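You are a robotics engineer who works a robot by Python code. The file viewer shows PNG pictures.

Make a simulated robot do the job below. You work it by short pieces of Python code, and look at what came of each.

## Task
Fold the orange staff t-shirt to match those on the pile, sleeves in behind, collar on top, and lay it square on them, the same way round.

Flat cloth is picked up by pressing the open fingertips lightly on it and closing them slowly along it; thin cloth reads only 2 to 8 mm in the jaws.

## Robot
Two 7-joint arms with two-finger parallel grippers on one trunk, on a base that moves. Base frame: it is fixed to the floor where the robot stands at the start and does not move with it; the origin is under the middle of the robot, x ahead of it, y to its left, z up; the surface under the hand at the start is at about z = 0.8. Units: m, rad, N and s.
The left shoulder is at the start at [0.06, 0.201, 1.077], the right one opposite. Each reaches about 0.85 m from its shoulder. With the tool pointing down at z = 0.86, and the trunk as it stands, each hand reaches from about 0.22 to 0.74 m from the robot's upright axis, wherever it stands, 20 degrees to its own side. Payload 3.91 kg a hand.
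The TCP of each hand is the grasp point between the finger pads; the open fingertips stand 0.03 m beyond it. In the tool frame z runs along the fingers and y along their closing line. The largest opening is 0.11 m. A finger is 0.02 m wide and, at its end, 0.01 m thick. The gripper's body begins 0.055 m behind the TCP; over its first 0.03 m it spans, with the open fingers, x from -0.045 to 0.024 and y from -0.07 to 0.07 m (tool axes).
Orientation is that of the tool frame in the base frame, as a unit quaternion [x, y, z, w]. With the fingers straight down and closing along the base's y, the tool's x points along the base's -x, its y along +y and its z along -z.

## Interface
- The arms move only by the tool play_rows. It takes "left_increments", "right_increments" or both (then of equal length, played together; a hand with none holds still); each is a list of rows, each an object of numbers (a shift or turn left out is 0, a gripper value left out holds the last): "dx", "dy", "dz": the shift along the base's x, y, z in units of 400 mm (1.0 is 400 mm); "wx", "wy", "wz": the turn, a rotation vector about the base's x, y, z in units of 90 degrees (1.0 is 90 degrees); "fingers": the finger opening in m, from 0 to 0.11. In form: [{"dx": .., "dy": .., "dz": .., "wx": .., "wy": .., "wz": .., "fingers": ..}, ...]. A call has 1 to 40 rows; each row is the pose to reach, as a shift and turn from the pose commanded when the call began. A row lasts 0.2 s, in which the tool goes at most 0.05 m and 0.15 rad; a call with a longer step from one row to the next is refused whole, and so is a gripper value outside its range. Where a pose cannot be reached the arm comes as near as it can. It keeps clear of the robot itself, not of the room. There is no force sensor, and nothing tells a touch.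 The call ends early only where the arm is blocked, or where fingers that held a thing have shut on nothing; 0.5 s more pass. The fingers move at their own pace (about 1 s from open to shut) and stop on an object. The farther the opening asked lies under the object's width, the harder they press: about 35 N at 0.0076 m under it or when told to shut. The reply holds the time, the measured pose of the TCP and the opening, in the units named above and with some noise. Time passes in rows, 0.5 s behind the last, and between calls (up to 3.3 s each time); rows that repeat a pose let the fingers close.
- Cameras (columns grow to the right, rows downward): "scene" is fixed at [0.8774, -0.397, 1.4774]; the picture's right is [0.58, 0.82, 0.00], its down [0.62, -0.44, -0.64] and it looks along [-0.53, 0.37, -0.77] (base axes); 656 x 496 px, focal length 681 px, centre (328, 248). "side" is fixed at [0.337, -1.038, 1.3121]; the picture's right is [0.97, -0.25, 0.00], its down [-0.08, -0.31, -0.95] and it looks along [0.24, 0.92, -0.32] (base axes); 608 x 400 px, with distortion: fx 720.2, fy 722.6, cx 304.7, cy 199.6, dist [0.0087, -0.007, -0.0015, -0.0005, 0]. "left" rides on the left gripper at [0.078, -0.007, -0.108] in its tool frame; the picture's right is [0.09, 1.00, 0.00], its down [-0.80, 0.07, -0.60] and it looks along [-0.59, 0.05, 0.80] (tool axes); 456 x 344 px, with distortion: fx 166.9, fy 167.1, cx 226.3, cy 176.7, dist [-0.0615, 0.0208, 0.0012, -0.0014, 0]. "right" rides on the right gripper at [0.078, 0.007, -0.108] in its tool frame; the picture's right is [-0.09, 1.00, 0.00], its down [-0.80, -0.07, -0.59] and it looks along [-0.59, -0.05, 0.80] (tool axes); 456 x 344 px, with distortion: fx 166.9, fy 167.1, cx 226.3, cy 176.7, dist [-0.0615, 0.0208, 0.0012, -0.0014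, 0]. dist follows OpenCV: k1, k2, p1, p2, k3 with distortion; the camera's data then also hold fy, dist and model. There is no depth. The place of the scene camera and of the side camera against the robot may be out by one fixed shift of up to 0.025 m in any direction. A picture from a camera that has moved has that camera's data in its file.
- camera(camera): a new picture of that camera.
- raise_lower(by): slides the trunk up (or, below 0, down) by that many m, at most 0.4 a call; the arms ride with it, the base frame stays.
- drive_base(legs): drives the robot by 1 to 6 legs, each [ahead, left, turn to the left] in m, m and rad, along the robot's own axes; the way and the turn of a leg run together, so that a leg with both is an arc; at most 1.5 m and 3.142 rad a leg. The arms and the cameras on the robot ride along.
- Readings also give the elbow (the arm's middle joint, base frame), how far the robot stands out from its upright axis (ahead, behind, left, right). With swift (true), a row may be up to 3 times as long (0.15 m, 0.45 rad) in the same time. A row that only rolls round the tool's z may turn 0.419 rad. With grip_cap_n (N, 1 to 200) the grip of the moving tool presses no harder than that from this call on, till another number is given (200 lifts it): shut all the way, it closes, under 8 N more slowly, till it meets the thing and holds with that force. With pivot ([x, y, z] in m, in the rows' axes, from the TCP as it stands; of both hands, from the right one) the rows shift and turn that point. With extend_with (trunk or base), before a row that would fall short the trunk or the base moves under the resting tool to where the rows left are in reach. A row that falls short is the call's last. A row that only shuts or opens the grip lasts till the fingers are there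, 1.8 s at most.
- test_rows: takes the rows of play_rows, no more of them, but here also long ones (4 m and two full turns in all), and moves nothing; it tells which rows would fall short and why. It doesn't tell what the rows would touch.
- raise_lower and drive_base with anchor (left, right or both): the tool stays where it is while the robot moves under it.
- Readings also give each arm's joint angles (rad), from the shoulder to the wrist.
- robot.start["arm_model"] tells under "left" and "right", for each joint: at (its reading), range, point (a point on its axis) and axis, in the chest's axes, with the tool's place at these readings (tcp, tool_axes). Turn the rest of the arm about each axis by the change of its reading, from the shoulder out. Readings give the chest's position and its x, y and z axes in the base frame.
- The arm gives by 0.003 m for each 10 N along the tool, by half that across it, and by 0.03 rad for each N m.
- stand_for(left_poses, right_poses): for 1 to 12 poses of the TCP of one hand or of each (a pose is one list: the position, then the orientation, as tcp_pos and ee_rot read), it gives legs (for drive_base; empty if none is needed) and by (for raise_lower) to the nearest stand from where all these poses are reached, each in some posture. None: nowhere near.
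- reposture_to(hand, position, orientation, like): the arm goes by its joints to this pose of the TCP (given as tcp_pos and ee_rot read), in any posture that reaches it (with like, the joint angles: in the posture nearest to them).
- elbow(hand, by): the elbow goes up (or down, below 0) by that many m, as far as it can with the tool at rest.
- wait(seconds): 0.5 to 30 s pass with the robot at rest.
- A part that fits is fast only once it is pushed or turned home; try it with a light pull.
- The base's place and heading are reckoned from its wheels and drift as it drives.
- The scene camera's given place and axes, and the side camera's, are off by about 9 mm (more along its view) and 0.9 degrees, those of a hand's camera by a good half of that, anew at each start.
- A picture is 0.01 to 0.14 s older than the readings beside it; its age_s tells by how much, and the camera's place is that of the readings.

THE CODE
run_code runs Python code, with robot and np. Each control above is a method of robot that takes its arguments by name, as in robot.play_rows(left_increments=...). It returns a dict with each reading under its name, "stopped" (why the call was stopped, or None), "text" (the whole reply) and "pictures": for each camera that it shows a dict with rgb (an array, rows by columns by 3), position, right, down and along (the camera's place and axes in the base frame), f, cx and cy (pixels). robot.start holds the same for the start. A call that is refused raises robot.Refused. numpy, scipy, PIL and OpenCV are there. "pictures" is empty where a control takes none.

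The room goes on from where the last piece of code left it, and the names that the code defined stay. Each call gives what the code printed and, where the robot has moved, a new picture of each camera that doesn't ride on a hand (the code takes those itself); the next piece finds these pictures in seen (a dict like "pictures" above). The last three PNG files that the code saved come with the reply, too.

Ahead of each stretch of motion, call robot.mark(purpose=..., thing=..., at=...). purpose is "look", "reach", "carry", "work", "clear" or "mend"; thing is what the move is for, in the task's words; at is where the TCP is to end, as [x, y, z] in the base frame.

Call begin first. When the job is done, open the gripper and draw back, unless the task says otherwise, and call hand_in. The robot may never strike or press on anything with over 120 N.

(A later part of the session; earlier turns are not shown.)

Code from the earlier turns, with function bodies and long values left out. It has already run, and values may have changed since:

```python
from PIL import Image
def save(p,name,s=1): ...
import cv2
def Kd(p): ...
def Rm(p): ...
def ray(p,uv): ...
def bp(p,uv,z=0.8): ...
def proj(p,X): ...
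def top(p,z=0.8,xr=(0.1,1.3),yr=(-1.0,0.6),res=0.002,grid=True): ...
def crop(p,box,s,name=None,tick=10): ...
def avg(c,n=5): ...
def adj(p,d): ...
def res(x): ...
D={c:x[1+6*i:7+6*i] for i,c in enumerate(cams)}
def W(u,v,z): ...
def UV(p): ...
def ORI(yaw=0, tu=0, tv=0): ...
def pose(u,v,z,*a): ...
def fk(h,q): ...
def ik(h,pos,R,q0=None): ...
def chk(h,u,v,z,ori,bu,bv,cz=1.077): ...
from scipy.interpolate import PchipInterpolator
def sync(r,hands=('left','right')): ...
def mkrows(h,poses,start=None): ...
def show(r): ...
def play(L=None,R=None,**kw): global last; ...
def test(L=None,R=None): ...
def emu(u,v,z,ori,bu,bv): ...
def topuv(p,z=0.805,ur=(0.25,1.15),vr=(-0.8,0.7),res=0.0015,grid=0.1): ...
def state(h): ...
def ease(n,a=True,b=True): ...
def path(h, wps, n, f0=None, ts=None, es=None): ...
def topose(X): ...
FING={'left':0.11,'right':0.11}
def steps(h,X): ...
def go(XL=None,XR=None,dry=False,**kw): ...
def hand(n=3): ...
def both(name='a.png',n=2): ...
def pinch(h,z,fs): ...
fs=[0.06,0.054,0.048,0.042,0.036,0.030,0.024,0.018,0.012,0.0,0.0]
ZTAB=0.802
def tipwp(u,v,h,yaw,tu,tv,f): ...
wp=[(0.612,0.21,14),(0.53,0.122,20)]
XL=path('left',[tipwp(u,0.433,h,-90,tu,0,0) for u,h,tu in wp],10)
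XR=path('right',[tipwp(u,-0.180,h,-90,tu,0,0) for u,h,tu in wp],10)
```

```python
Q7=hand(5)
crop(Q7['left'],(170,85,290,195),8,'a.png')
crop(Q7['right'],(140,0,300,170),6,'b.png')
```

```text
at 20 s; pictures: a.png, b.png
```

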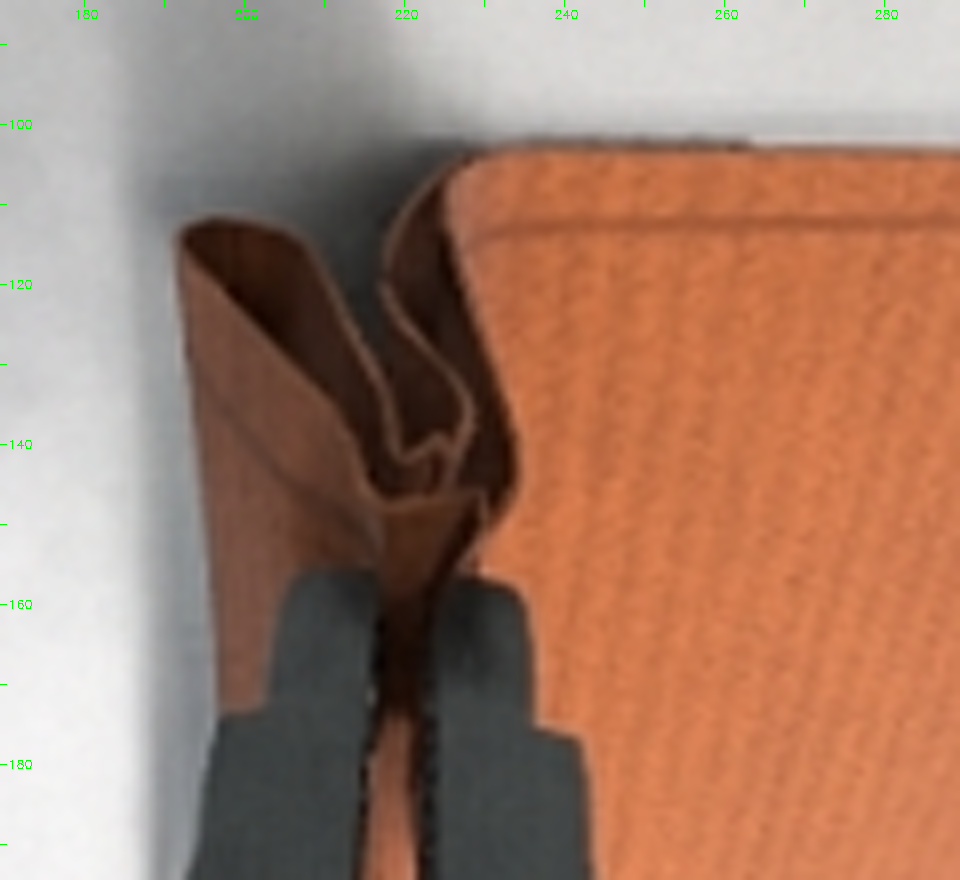

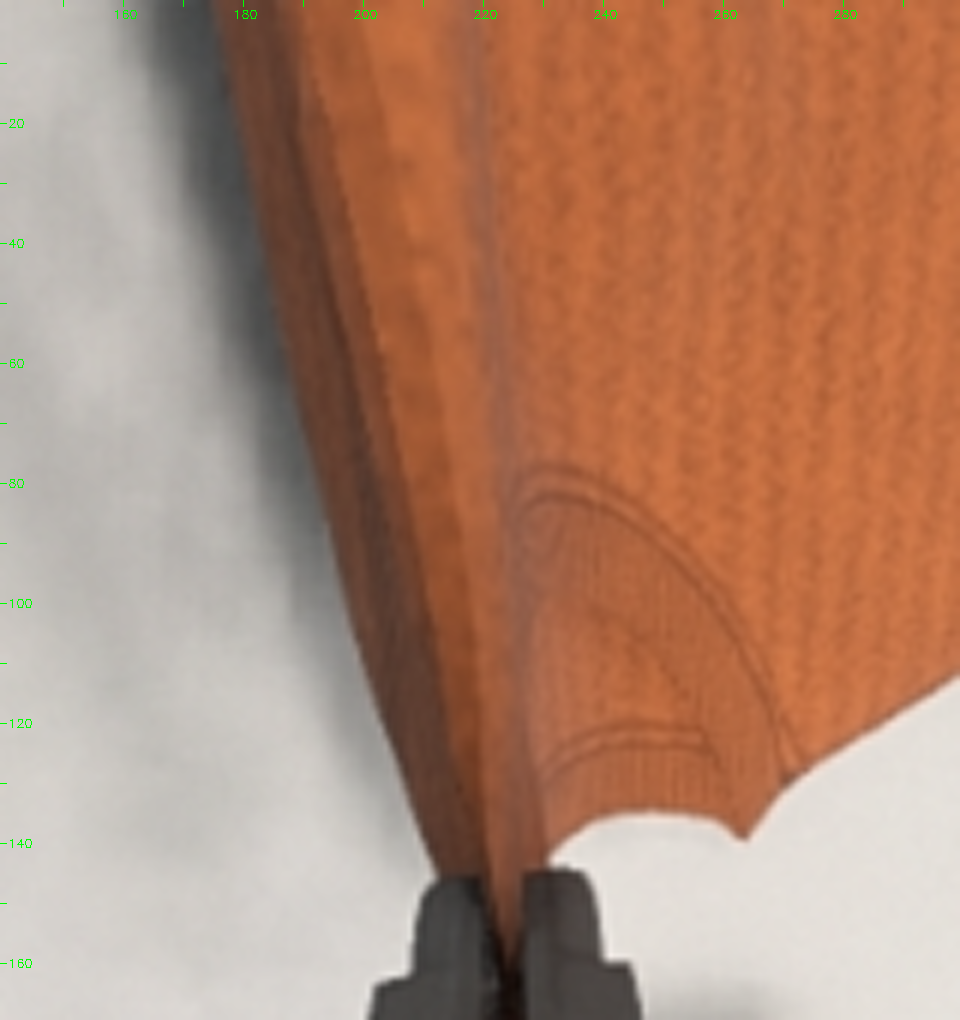

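```python
wp=[(0.497,0.080,23),(0.43,0.032,28),(0.385,0.009,32)]
XL=path('left',[tipwp(u,0.433,h,-90,tu,0,0) for u,h,tu in wp],13)
XR=path('right',[tipwp(u,-0.180,h,-90,tu,0,0) for u,h,tu in wp],13)
r=go(XL,XR,dry=True)
if 'every row is in reach' in r['text']:
    robot.mark(purpose='work',thing='orange staff t-shirt, near side and sleeve',at=list(map(float,W(*XR[-1][:3]))))
    go(XL,XR)
    Q8=both()
```

```text
left max step (np.float64(0.0192), 0.02)
right max step (np.float64(0.0192), 0.02)
every row is in reach
left max step (np.float64(0.0192), 0.02)
right max step (np.float64(0.0192), 0.02)
left uvz [0.3678 0.4332 0.8379] cmd [0.3691 0.433  0.8364] rot err 0.26 w 0.005 q [-0.044, 0.759, -0.838, 2.517, -0.7, -0.824, -1.391]
right uvz [ 0.3674 -0.1799  0.8369] cmd [ 0.3691 -0.18    0.8364] rot err 0.16 w 0.004 q [0.225, 0.63, -0.428, 2.522, -0.403, -0.675, 1.365]
t 23.4 stopped None chest [0.0805, 0.101, 1.0778] base [0.0802, 0.1021, -0.347]
at 23 s; pictures: scene, side, a.png
```

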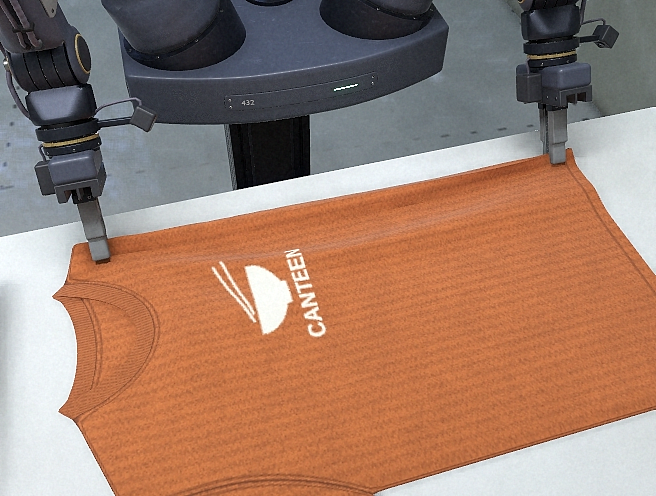

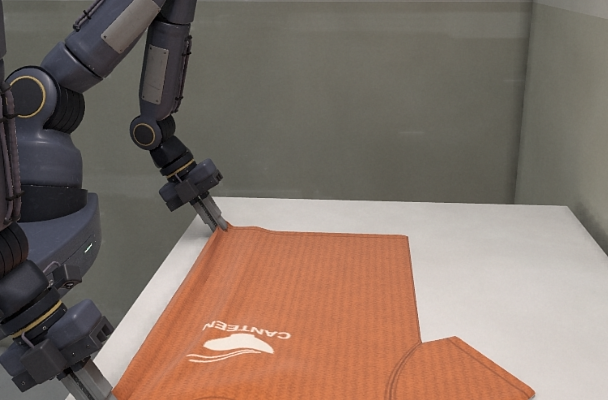

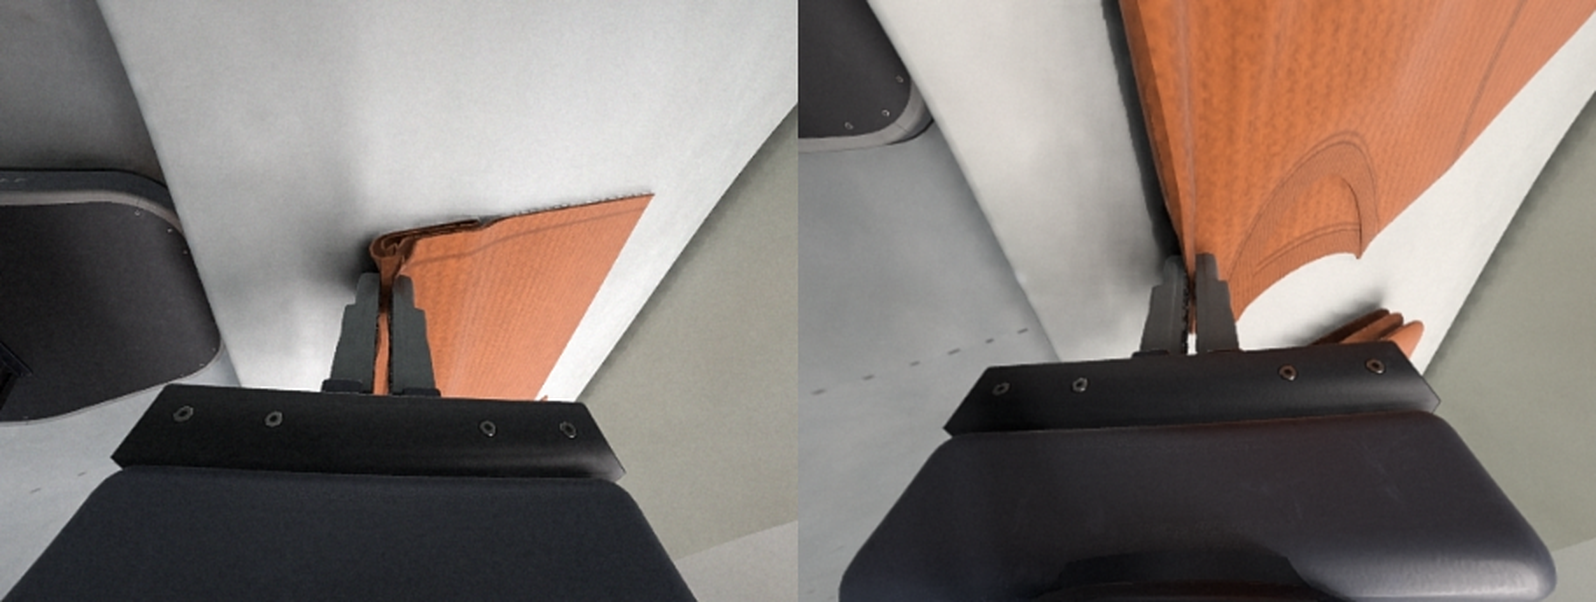

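```python
def rel(h,v):
    s=state(h)
    A=[np.r_[s[0]+0.001,v,s[2]+0.003,s[3:],0.016],np.r_[s[0]+0.002,v,s[2]+0.006,s[3:],0.028],np.r_[s[0]+0.002,v,s[2]+0.006,s[3:],0.028]]
    K=np.array([A[-1],tipwp(0.362,v,0.04,-90,27,0,0.03),tipwp(0.375,v,0.085,-90,18,0,0.04),tipwp(0.50,v,0.14,-90,5,0,0.06)])
    X=PchipInterpolator([0,0.3,0.55,1],K)(ease(11))
    return np.vstack([A,X])
XL=rel('left',0.433);XR=rel('right',-0.18)
r=go(XL,XR,dry=True)
if 'every row is in reach' in r['text']:
    robot.mark(purpose='clear',thing='orange staff t-shirt',at=list(map(float,W(*XR[-1][:3]))))
    go(XL,XR)
    Q9=both()
    for c in('scene','side'): Q9[c]=adj(avg(c,2),D[c])
    Image.fromarray(np.vstack([np.hstack([topuv(Q9[c],0.806,(0.28,0.95),(-0.3,0.52),0.0011,0.05) for c in cs]) for cs in(('left','right'),('scene','side'))])).save('b.png')
```

```text
left max step (np.float64(0.0329), 0.077)
right max step (np.float64(0.0329), 0.077)
every row is in reach
left max step (np.float64(0.0329), 0.077)
right max step (np.float64(0.0329), 0.077)
left uvz [0.4958 0.433  0.9724] cmd [0.4974 0.433  0.9719] rot err 0.27 w 0.0601 q [0.278, 0.377, 0.099, 1.812, -0.483, 0.859, -1.456]
right uvz [ 0.4958 -0.1794  0.9725] cmd [ 0.4974 -0.18    0.9719] rot err 0.26 w 0.0601 q [-0.382, 0.482, -0.681, 1.803, -0.04, 0.785, 1.353]
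t 27.1 stopped None chest [0.081, 0.1012, 1.0769] base [0.0802, 0.1021, -0.347]
at 27 s; pictures: scene, side, a.png, b.png
```

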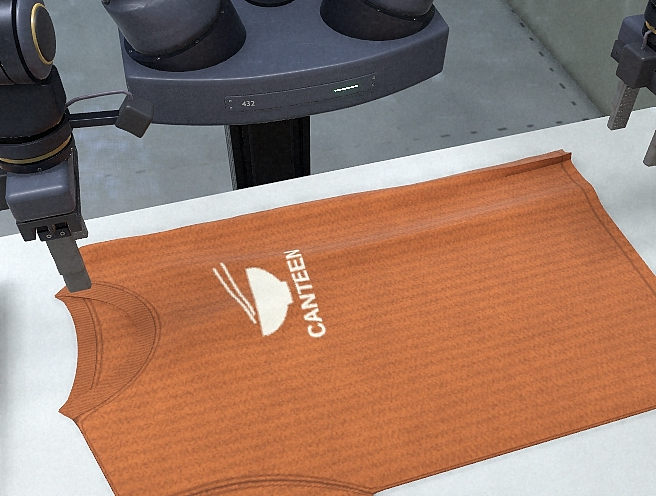

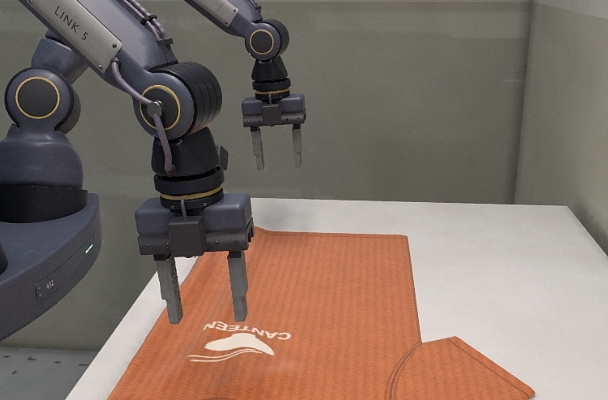

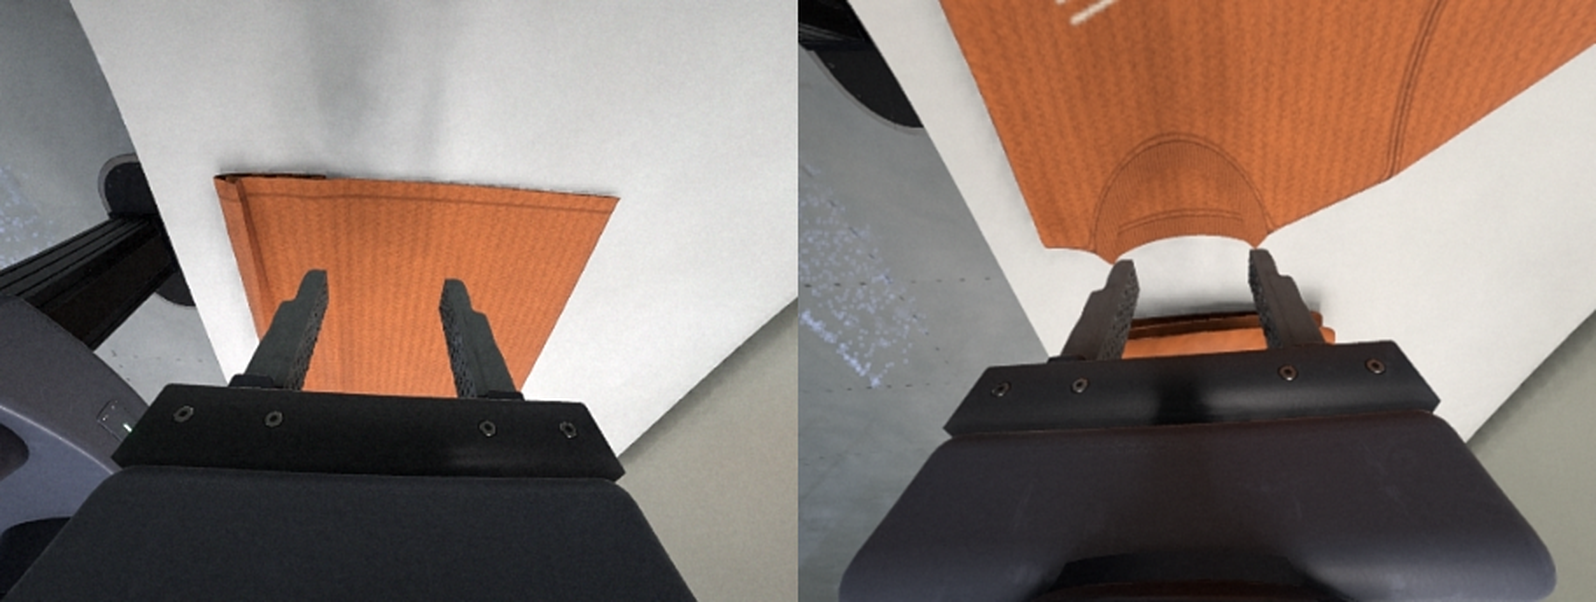

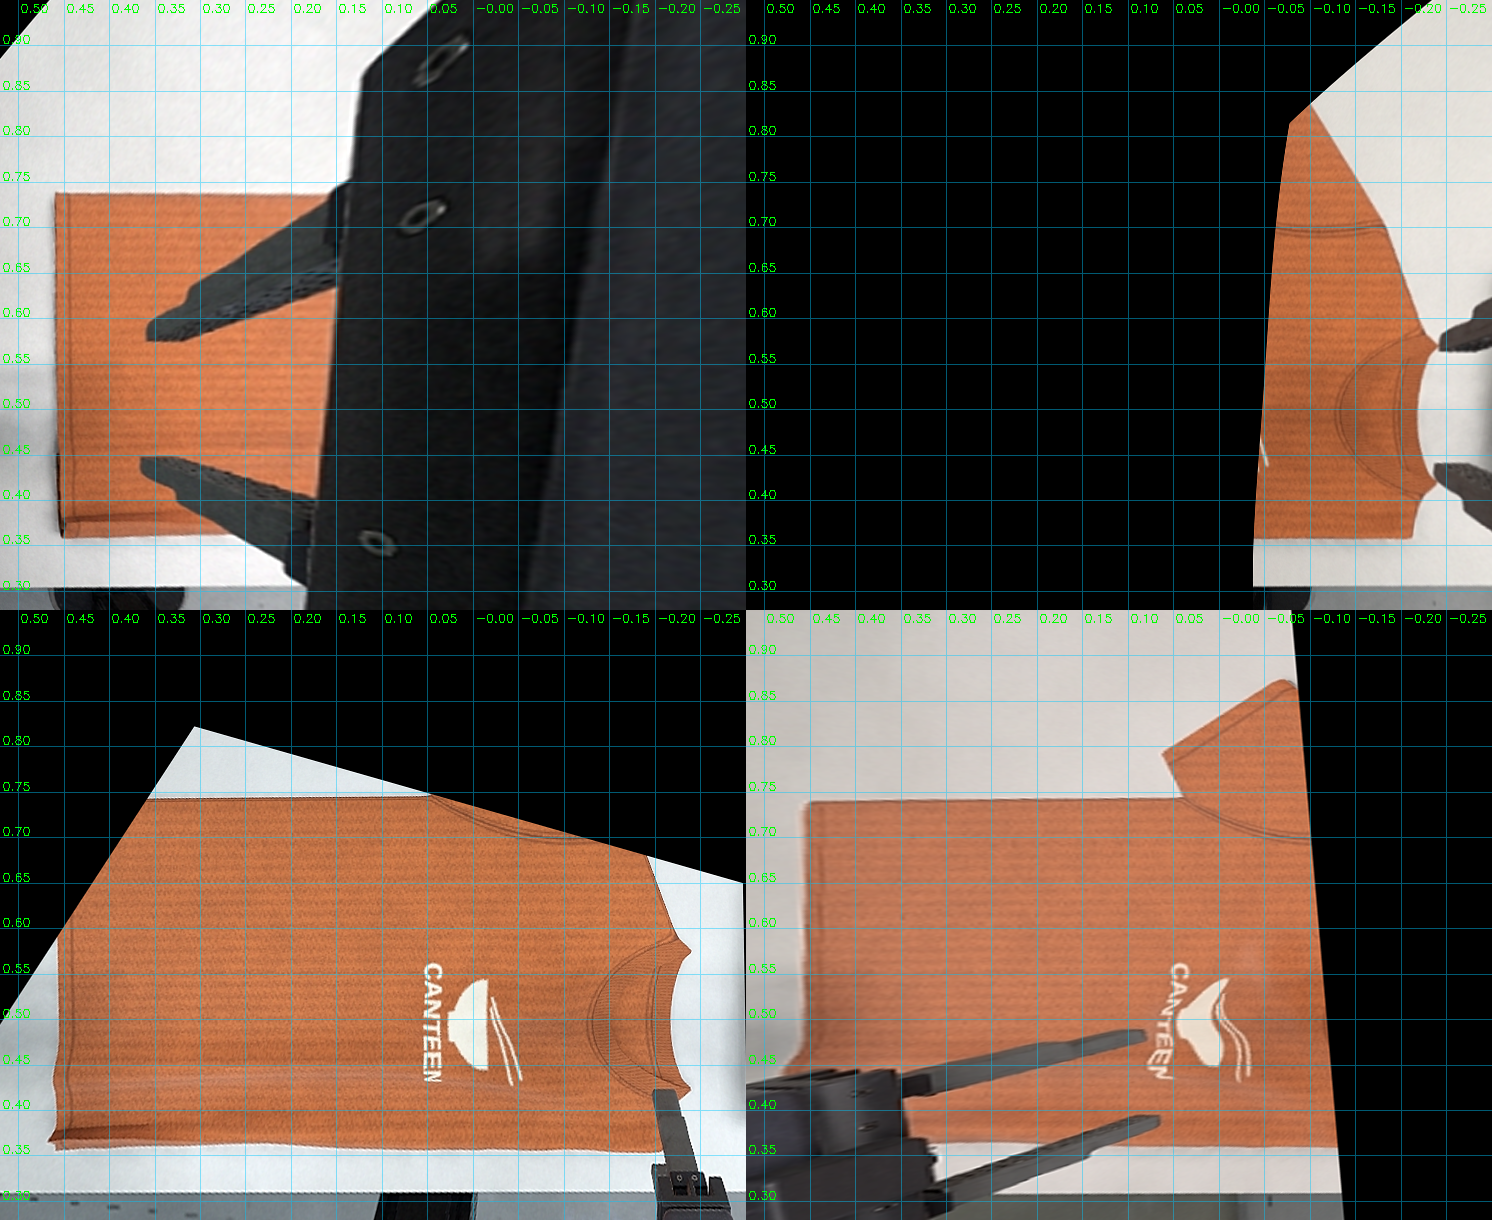

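```python
for c in('scene','side'): Q9[c]=adj(avg(c,8),D[c])
crop(Q9['side'],(100,290,340,400),5,'a.png')
crop(Q9['scene'],(40,180,400,440),3.5,'b.png')
def tri(obsl):
    A=np.zeros((3,3));b=np.zeros(3)
    for p,uv in obsl:
        d=ray(p,[uv])[0]; d/=np.linalg.norm(d); M=np.eye(3)-np.outer(d,d); A+=M; b+=M@np.array(p['position'])
    X=np.linalg.solve(A,b); return UV(X),[float(np.linalg.norm(proj(p,X)[0]-uv).round(1)) for p,uv in obsl]
def sweep(pa,pb,ur,vr,zs,res=0.001,win=25):
    sc=[]
    for z in zs:
        a,b=[cv2.cvtColor(topuv(p,z,ur,vr,res,0),cv2.COLOR_RGB2GRAY).astype(np.float32) for p in(pa,pb)]
        a=cv2.GaussianBlur(a,(0,0),1.2)-cv2.GaussianBlur(a,(0,0),6); b=cv2.GaussianBlur(b,(0,0),1.2)-cv2.GaussianBlur(b,(0,0),6)
        g=lambda x:cv2.GaussianBlur(x,(0,0),win/3)
        sc.append(g(a*b)/np.sqrt(g(a*a)*g(b*b)+1e-6))
    sc=np.array(sc); return zs[sc.argmax(0)],sc.max(0)
zs=np.arange(0.798,0.835,0.001)
H,S=sweep(Q9['scene'],Q9['side'],(0.35,0.75),(-0.1,0.46),zs,win=36)
im=cv2.applyColorMap(((H-0.798)/0.037*255).astype(np.uint8),cv2.COLORMAP_JET)[...,::-1].copy(); im[S<0.25]=0
Image.fromarray(im).resize((1120,800)).save('c.png')
for v in [0.05,0,-0.03,-0.07]: print(v,[(round(u,2),round(H[int((0.75-u)/0.001),int((0.46-v)/0.001)],3)) for u in np.arange(0.38,0.7,0.03)])
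```

```text
0.05 [(np.float64(0.38), np.float64(0.818)), (np.float64(0.41), np.float64(0.811)), (np.float64(0.44), np.float64(0.819)), (np.float64(0.47), np.float64(0.815)), (np.float64(0.5), np.float64(0.816)), (np.float64(0.53), np.float64(0.806)), (np.float64(0.56), np.float64(0.806)), (np.float64(0.59), np.float64(0.805)), (np.float64(0.62), np.float64(0.805)), (np.float64(0.65), np.float64(0.805)), (np.float64(0.68), np.float64(0.805))]
0 [(np.float64(0.38), np.float64(0.817)), (np.float64(0.41), np.float64(0.811)), (np.float64(0.44), np.float64(0.815)), (np.float64(0.47), np.float64(0.814)), (np.float64(0.5), np.float64(0.818)), (np.float64(0.53), np.float64(0.81)), (np.float64(0.56), np.float64(0.809)), (np.float64(0.59), np.float64(0.806)), (np.float64(0.62), np.float64(0.805)), (np.float64(0.65), np.float64(0.805)), (np.float64(0.68), np.float64(0.805))]
-0.03 [(np.float64(0.38), np.float64(0.816)), (np.float64(0.41), np.float64(0.818)), (np.float64(0.44), np.float64(0.817)), (np.float64(0.47), np.float64(0.814)), (np.float64(0.5), np.float64(0.819)), (np.float64(0.53), np.float64(0.811)), (np.float64(0.56), np.float64(0.81)), (np.float64(0.59), np.float64(0.806)), (np.float64(0.62), np.float64(0.806)), (np.float64(0.65), np.float64(0.805)), (np.float64(0.68), np.float64(0.805))]
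-0.07 [(np.float64(0.38), np.float64(0.818)), (np.float64(0.41), np.float64(0.814)), (np.float64(0.44), np.float64(0.817)), (np.float64(0.47), np.float64(0.814)), (np.float64(0.5), np.float64(0.814)), (np.float64(0.53), np.float64(0.82)), (np.float64(0.56), np.float64(0.815)), (np.float64(0.59), np.float64(0.807)), (np.float64(0.62), np.float64(0.806)), (np.float64(0.65), np.float64(0.805)), (np.float64(0.68), np.float64(0.805))]
at 27 s; pictures: a.png, b.png, c.png
```

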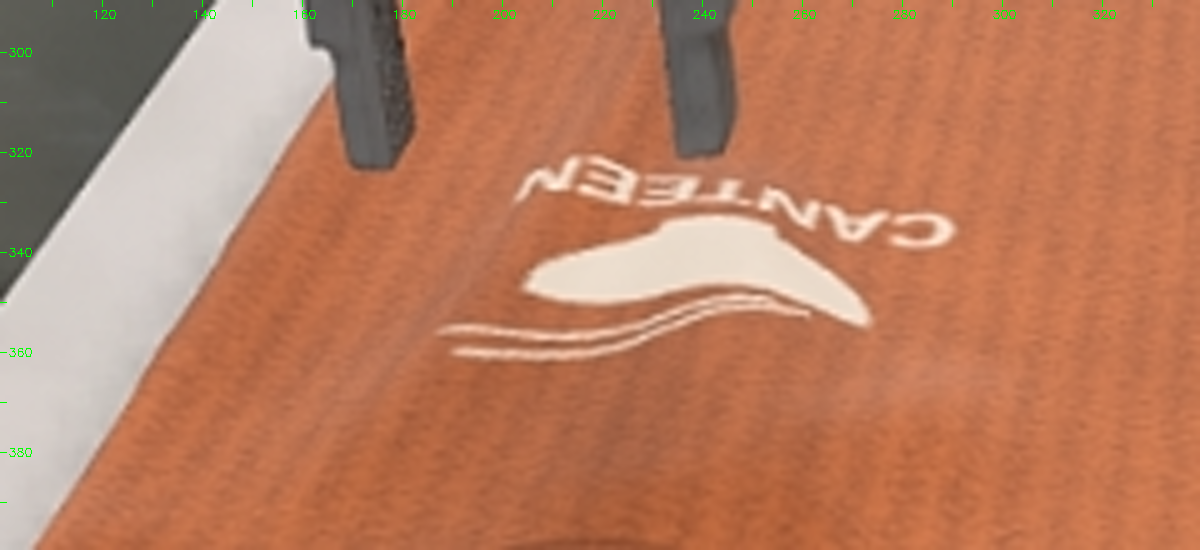

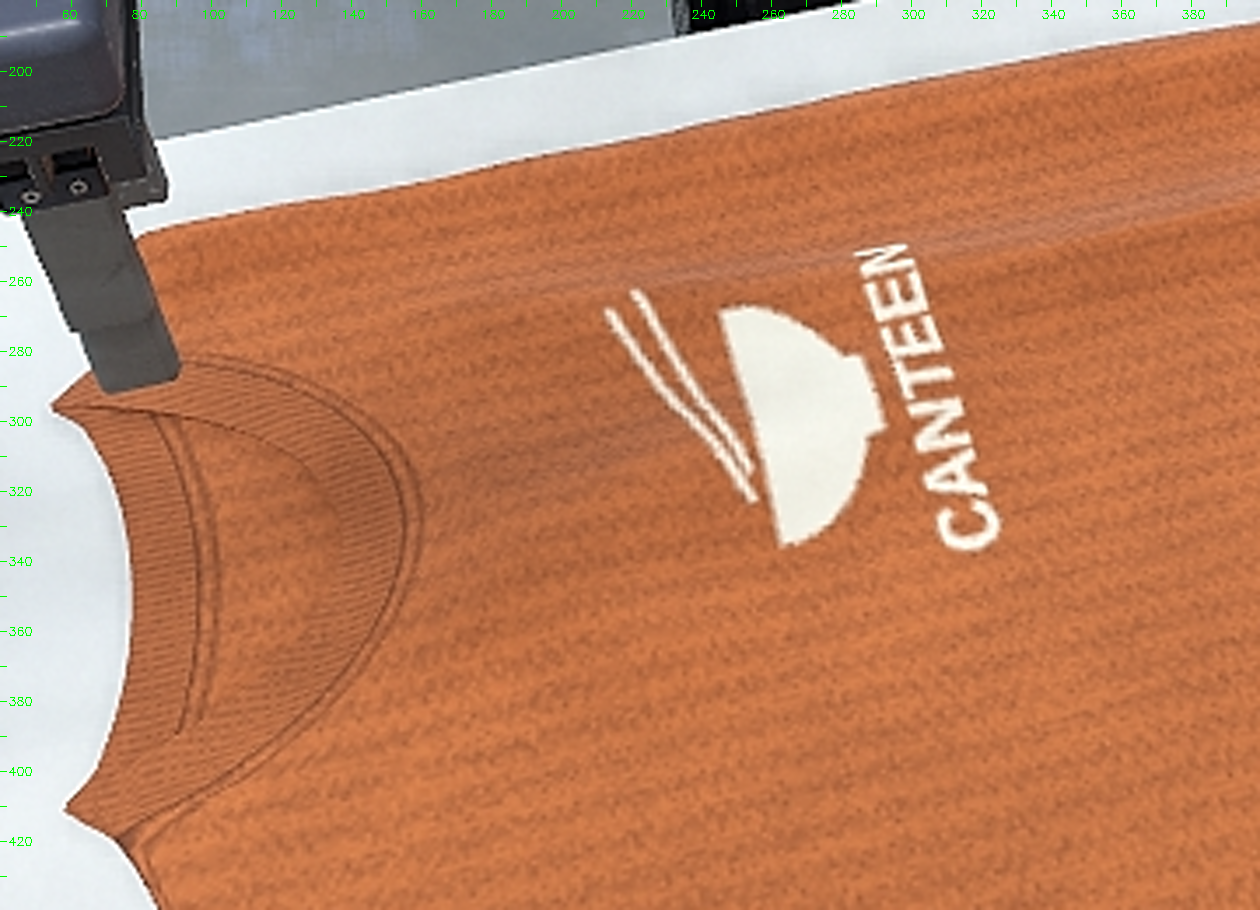

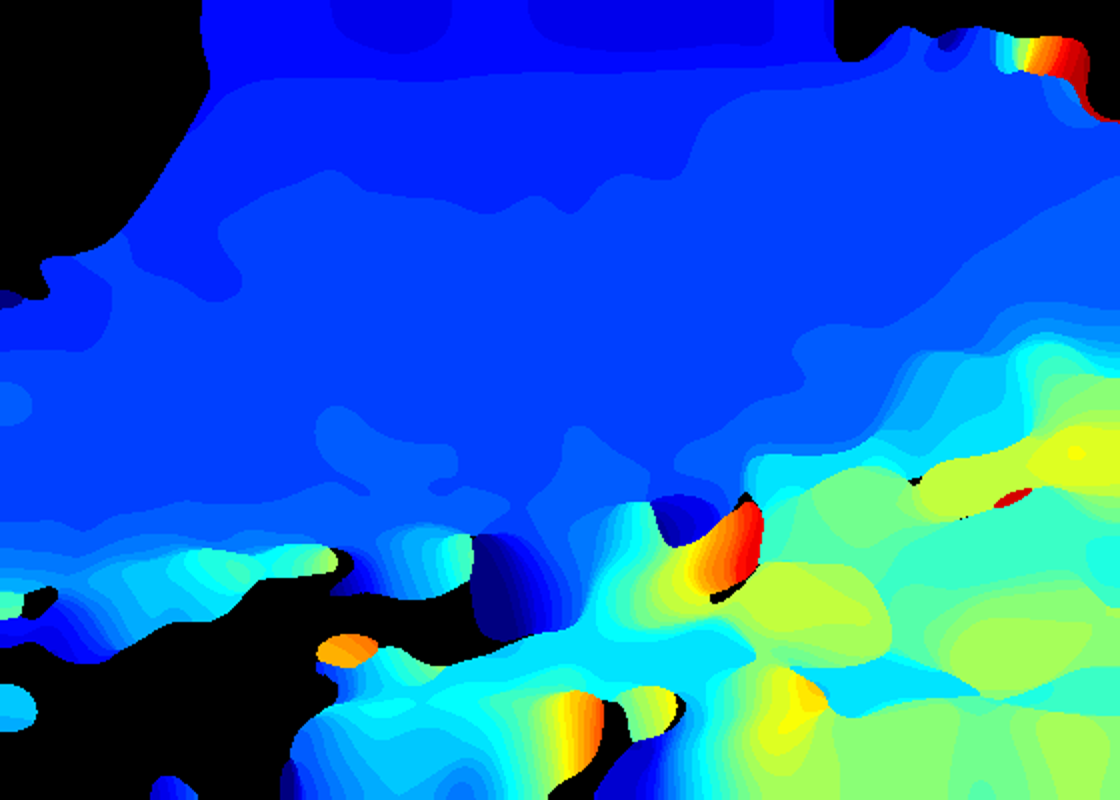

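```python
robot.mark(purpose='reach',thing='orange staff t-shirt, far side and sleeve',at=list(map(float,W(0.633,-0.178,0.829))))
def appr(h,u,v):
    X=path(h,[(u-0.02,v,0.895,-90,1,0,0.06),(u,v,0.843,-90,0,0,0.06)],9,ts=[0.68,1])
    return np.vstack([X,[u,v,0.835,-90,0,0,0.06],[u,v,0.829,-90,0,0,0.06]])
go(appr('left',0.629,0.432),appr('right',0.633,-0.178))
Q10=both()
Image.fromarray(np.hstack([topuv(Q10['left'],0.805,(0.48,0.78),(0.3,0.55),0.0005,0.05),topuv(Q10['right'],0.805,(0.48,0.78),(-0.3,-0.05),0.0005,0.05)])).save('b.png')
```

```text
left max step (np.float64(0.0274), 0.014)
right max step (np.float64(0.0281), 0.014)
left uvz [0.6276 0.4321 0.8325] cmd [0.629 0.432 0.829] rot err 0.17 w 0.0601 q [0.269, 0.986, 0.07, 1.211, -0.51, 0.922, -1.482]
right uvz [ 0.6317 -0.1771  0.8321] cmd [ 0.633 -0.178  0.829] rot err 0.26 w 0.0601 q [-0.08, 1.084, -0.511, 1.168, 0.136, 0.892, 1.311]
t 29.7 stopped None chest [0.081, 0.1011, 1.0772] base [0.0802, 0.1021, -0.347]
at 30 s; pictures: scene, side, a.png, b.png
```

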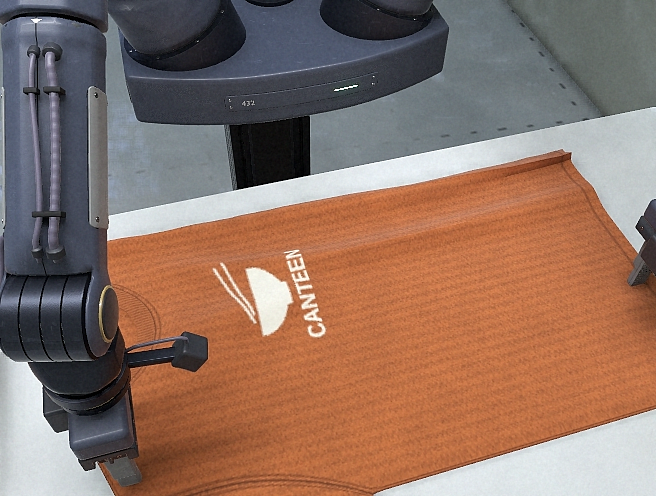

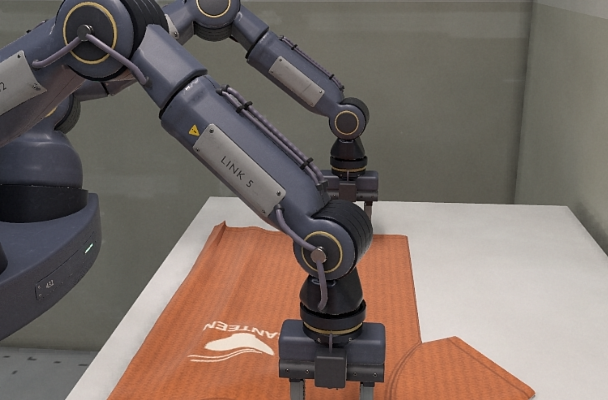

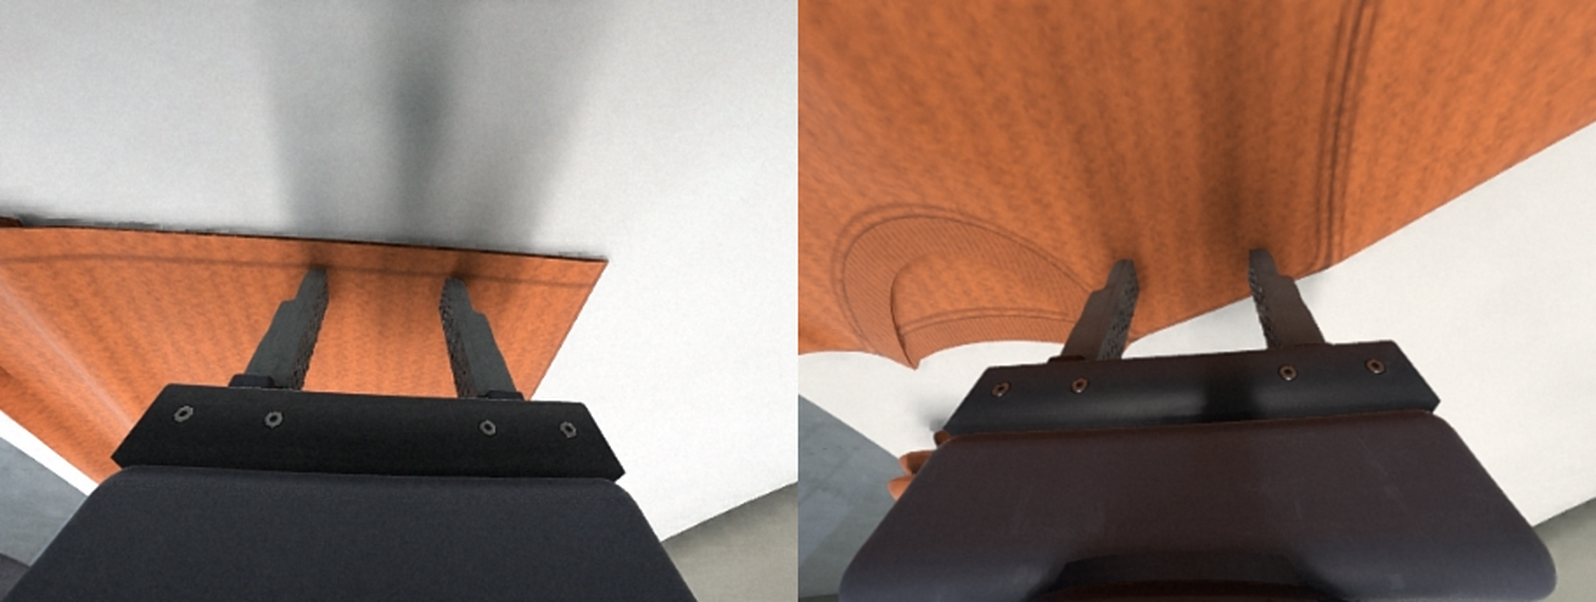

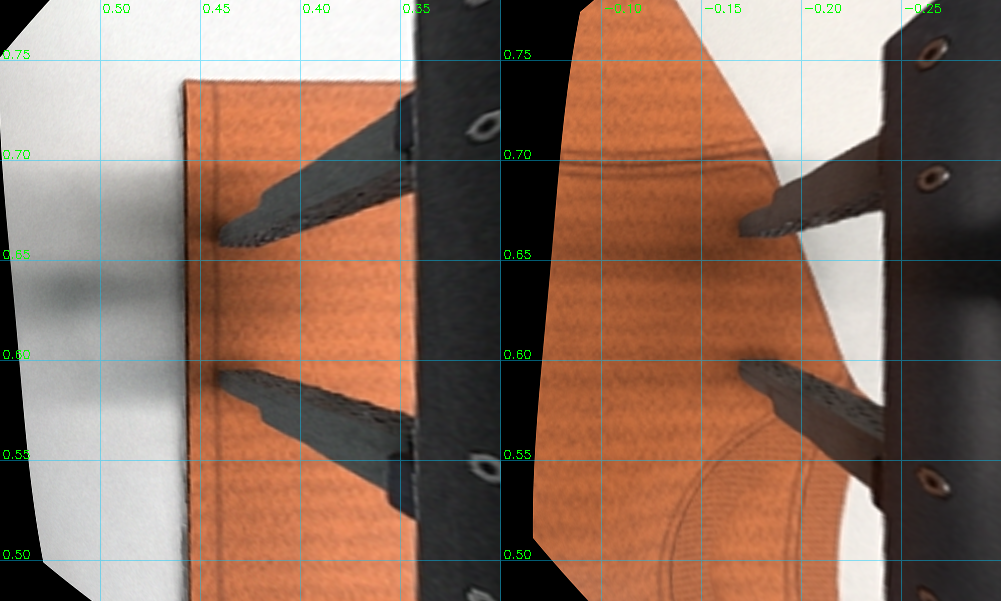

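```python
def pinch2(h,z,fs,du=0,dv=0):
    s=state(h); f0=FING[h]
    return np.array([np.r_[s[0]+du*(f0-max(f,0.005))/2,s[1]+dv*(f0-max(f,0.005))/2,z,s[3:],f] for f in fs])
fs=[0.054,0.048,0.042,0.036,0.030,0.024,0.018,0.012,0.0,0.0]
robot.mark(purpose='work',thing='orange staff t-shirt, far side and sleeve',at=list(map(float,W(0.606,-0.178,0.829))))
go(pinch2('left',0.829,fs,du=-0.95),pinch2('right',0.829,fs,du=-0.95))
Q11=both()
crop(Q11['left'],(170,100,290,195),8,'b.png')
```

```text
left max step (np.float64(0.0033), 0.0)
right max step (np.float64(0.0033), 0.0)
left uvz [0.6027 0.4318 0.8325] cmd [0.6029 0.432  0.829 ] rot err 0.35 w 0.004 q [0.278, 0.923, 0.059, 1.342, -0.522, 0.85, -1.456]
right uvz [ 0.607  -0.1773  0.8321] cmd [ 0.6069 -0.178   0.829 ] rot err 0.26 w 0.0047 q [-0.101, 1.025, -0.518, 1.306, 0.131, 0.81, 1.297]
t 32.1 stopped None chest [0.0813, 0.1012, 1.077] base [0.0802, 0.102, -0.347]
at 32 s; pictures: scene, side, a.png, b.png
```

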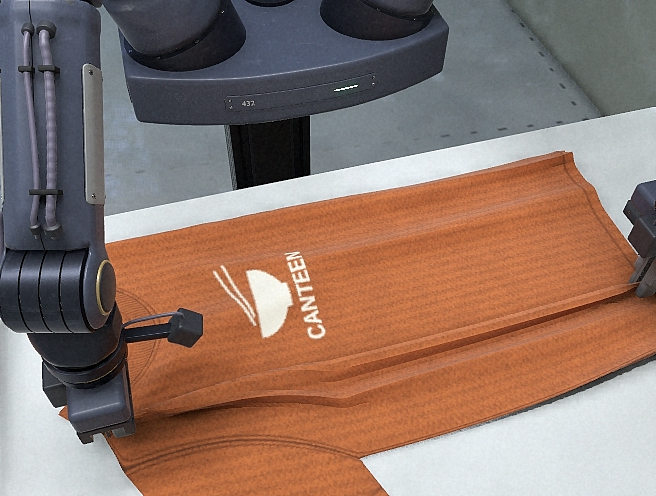

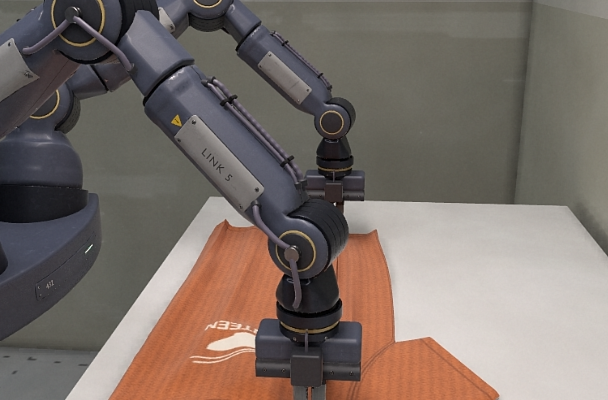

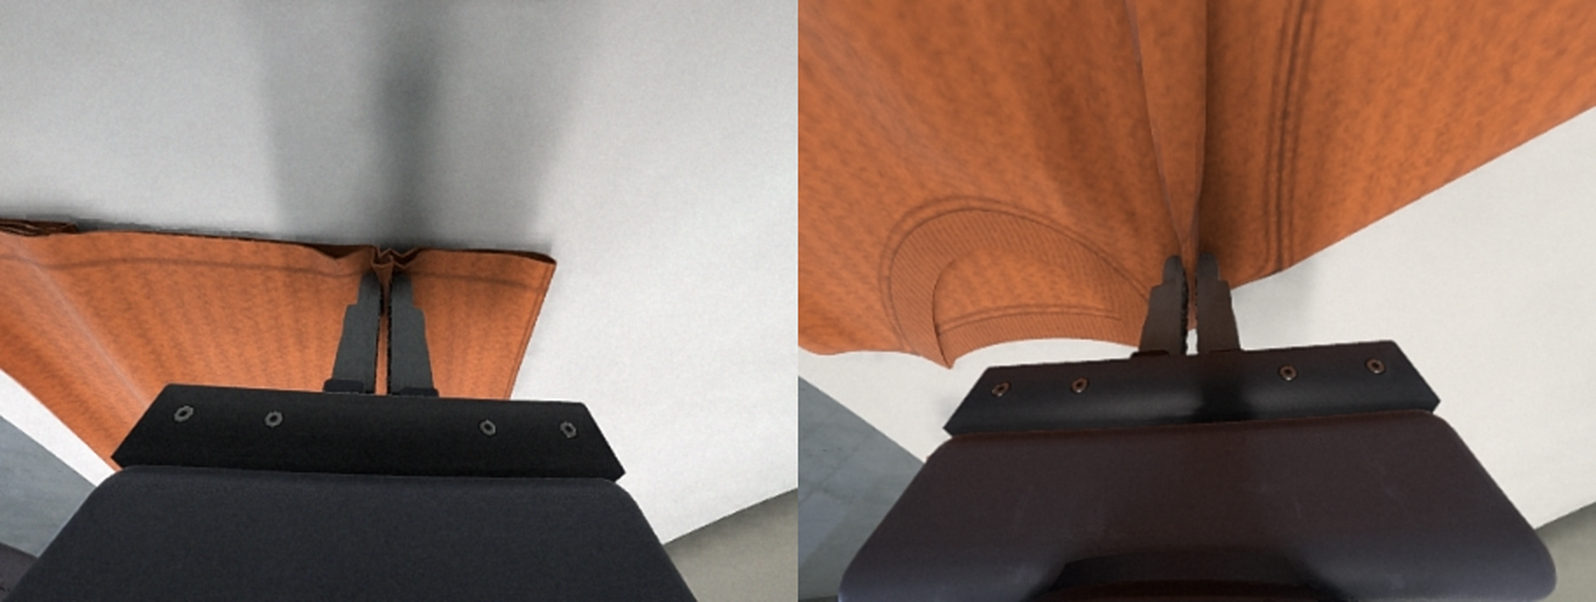

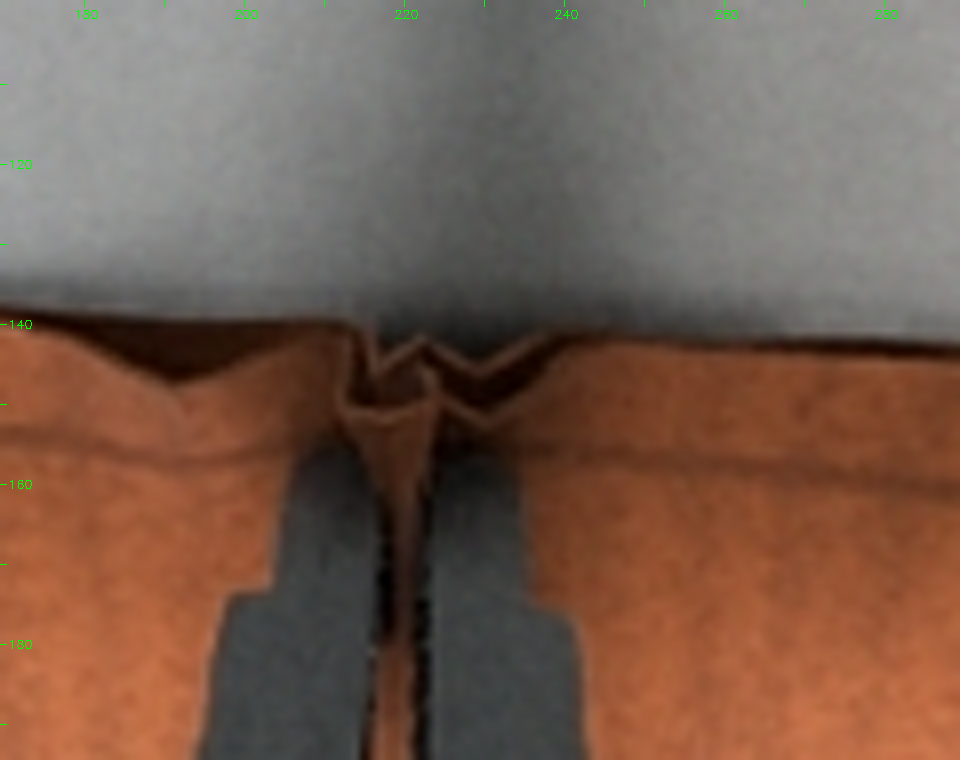

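```python
robot.mark(purpose='work',thing='orange staff t-shirt, far side and sleeve',at=list(map(float,W(0.385,-0.179,1.077))))
wp=[(0.598,0.022,0),(0.575,0.062,0),(0.553,0.088,0)]
XL=path('left',[tipwp(u-0.002,0.433,h,-90,tu,0,0) for u,h,tu in wp],7)
XR=path('right',[tipwp(u+0.002,-0.179,h,-90,tu,0,0) for u,h,tu in wp],7)
go(XL,XR)
Q12=both()
crop(Q12['left'],(130,85,290,195),7,'b.png')
```

```text
left max step (np.float64(0.0196), 0.0)
right max step (np.float64(0.0196), 0.0)
left uvz [0.5488 0.4331 0.9207] cmd [0.551 0.433 0.92 ] rot err 0.22 w 0.004 q [0.262, 0.635, 0.08, 1.574, -0.497, 0.922, -1.45]
right uvz [ 0.5534 -0.1787  0.9213] cmd [ 0.555 -0.179  0.92 ] rot err 0.2 w 0.0047 q [-0.237, 0.747, -0.595, 1.543, 0.065, 0.866, 1.307]
t 33.8 stopped None chest [0.0812, 0.1012, 1.0769] base [0.0802, 0.1021, -0.347]
at 34 s; pictures: scene, side, a.png, b.png
```

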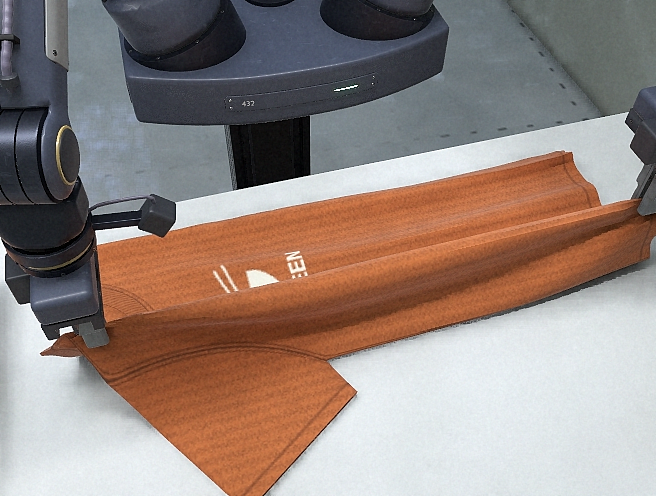

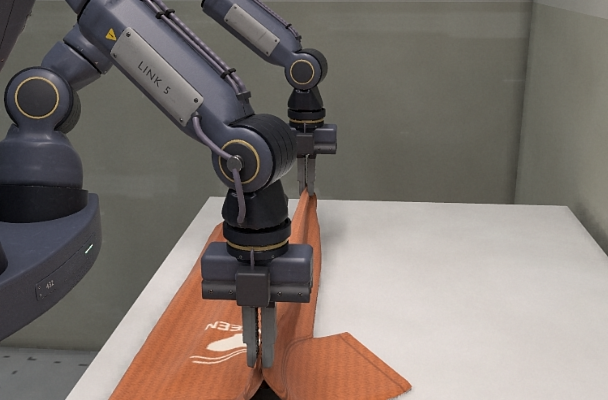

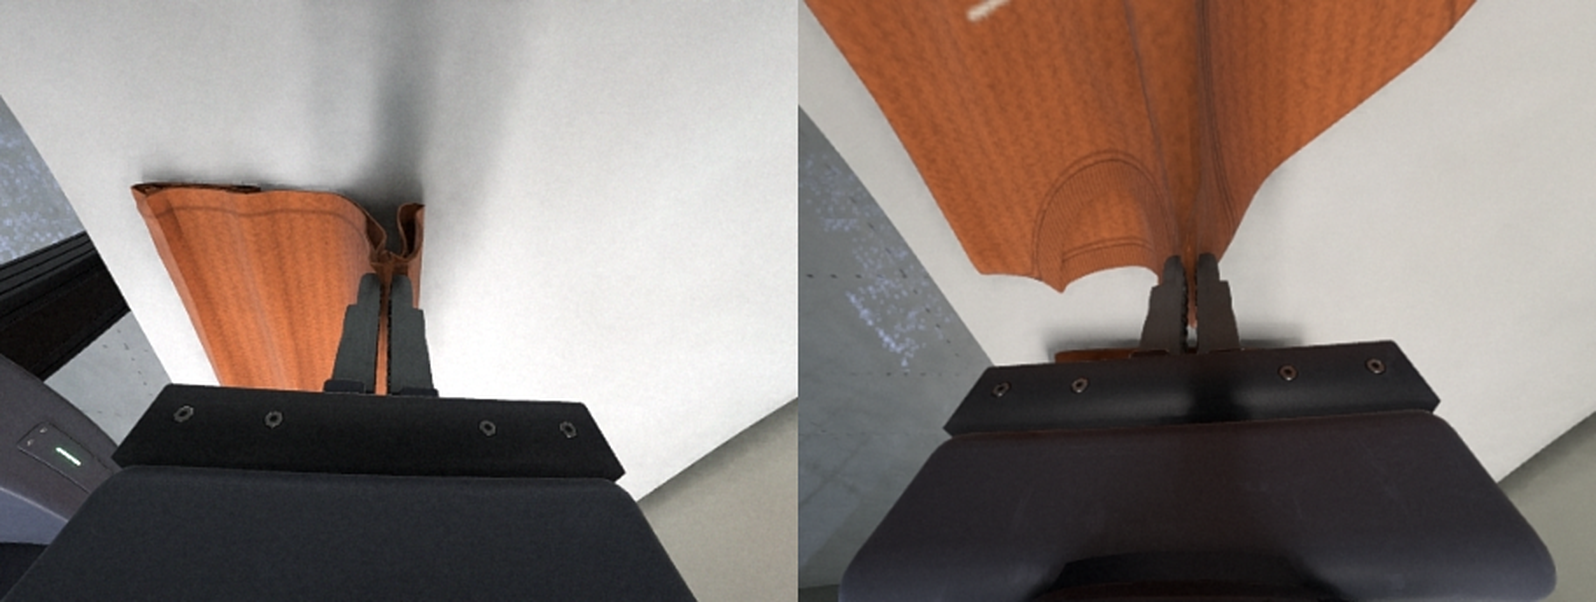

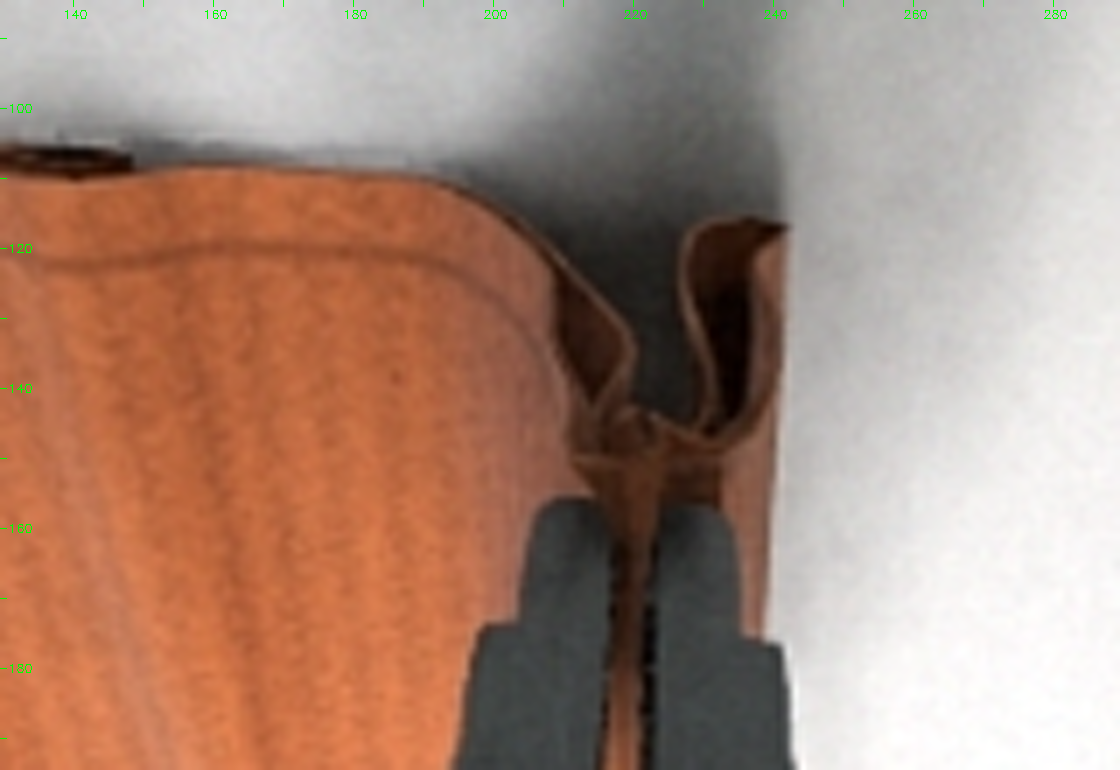

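```python
wp=[(0.522,0.12,0),(0.46,0.18,0),(0.412,0.218,0),(0.39,0.238,0)]
XL=path('left',[tipwp(u-0.002,0.433,h,-90,tu,0,0) for u,h,tu in wp],13)
XR=path('right',[tipwp(u+0.002,-0.179,h,-90,tu,0,0) for u,h,tu in wp],13)
go(XL,XR)
Q13=both()
for c in('scene','side'): Q13[c]=adj(avg(c,2),D[c])
crop(Q13['side'],(60,180,330,400),4,'b.png')
```

```text
left max step (np.float64(0.0219), 0.0)
right max step (np.float64(0.0219), 0.0)
left uvz [0.3862 0.4326 1.0707] cmd [0.388 0.433 1.07 ] rot err 0.22 w 0.004 q [0.264, -0.026, 0.122, 1.962, -0.372, 1.178, -1.555]
right uvz [ 0.3905 -0.1789  1.0705] cmd [ 0.392 -0.179  1.07 ] rot err 0.2 w 0.0047 q [-0.674, 0.019, -0.756, 1.946, -0.365, 1.175, 1.614]
t 37.8 stopped None chest [0.0801, 0.1014, 1.0769] base [0.0802, 0.1021, -0.347]
at 39 s; pictures: scene, side, a.png, b.png
```

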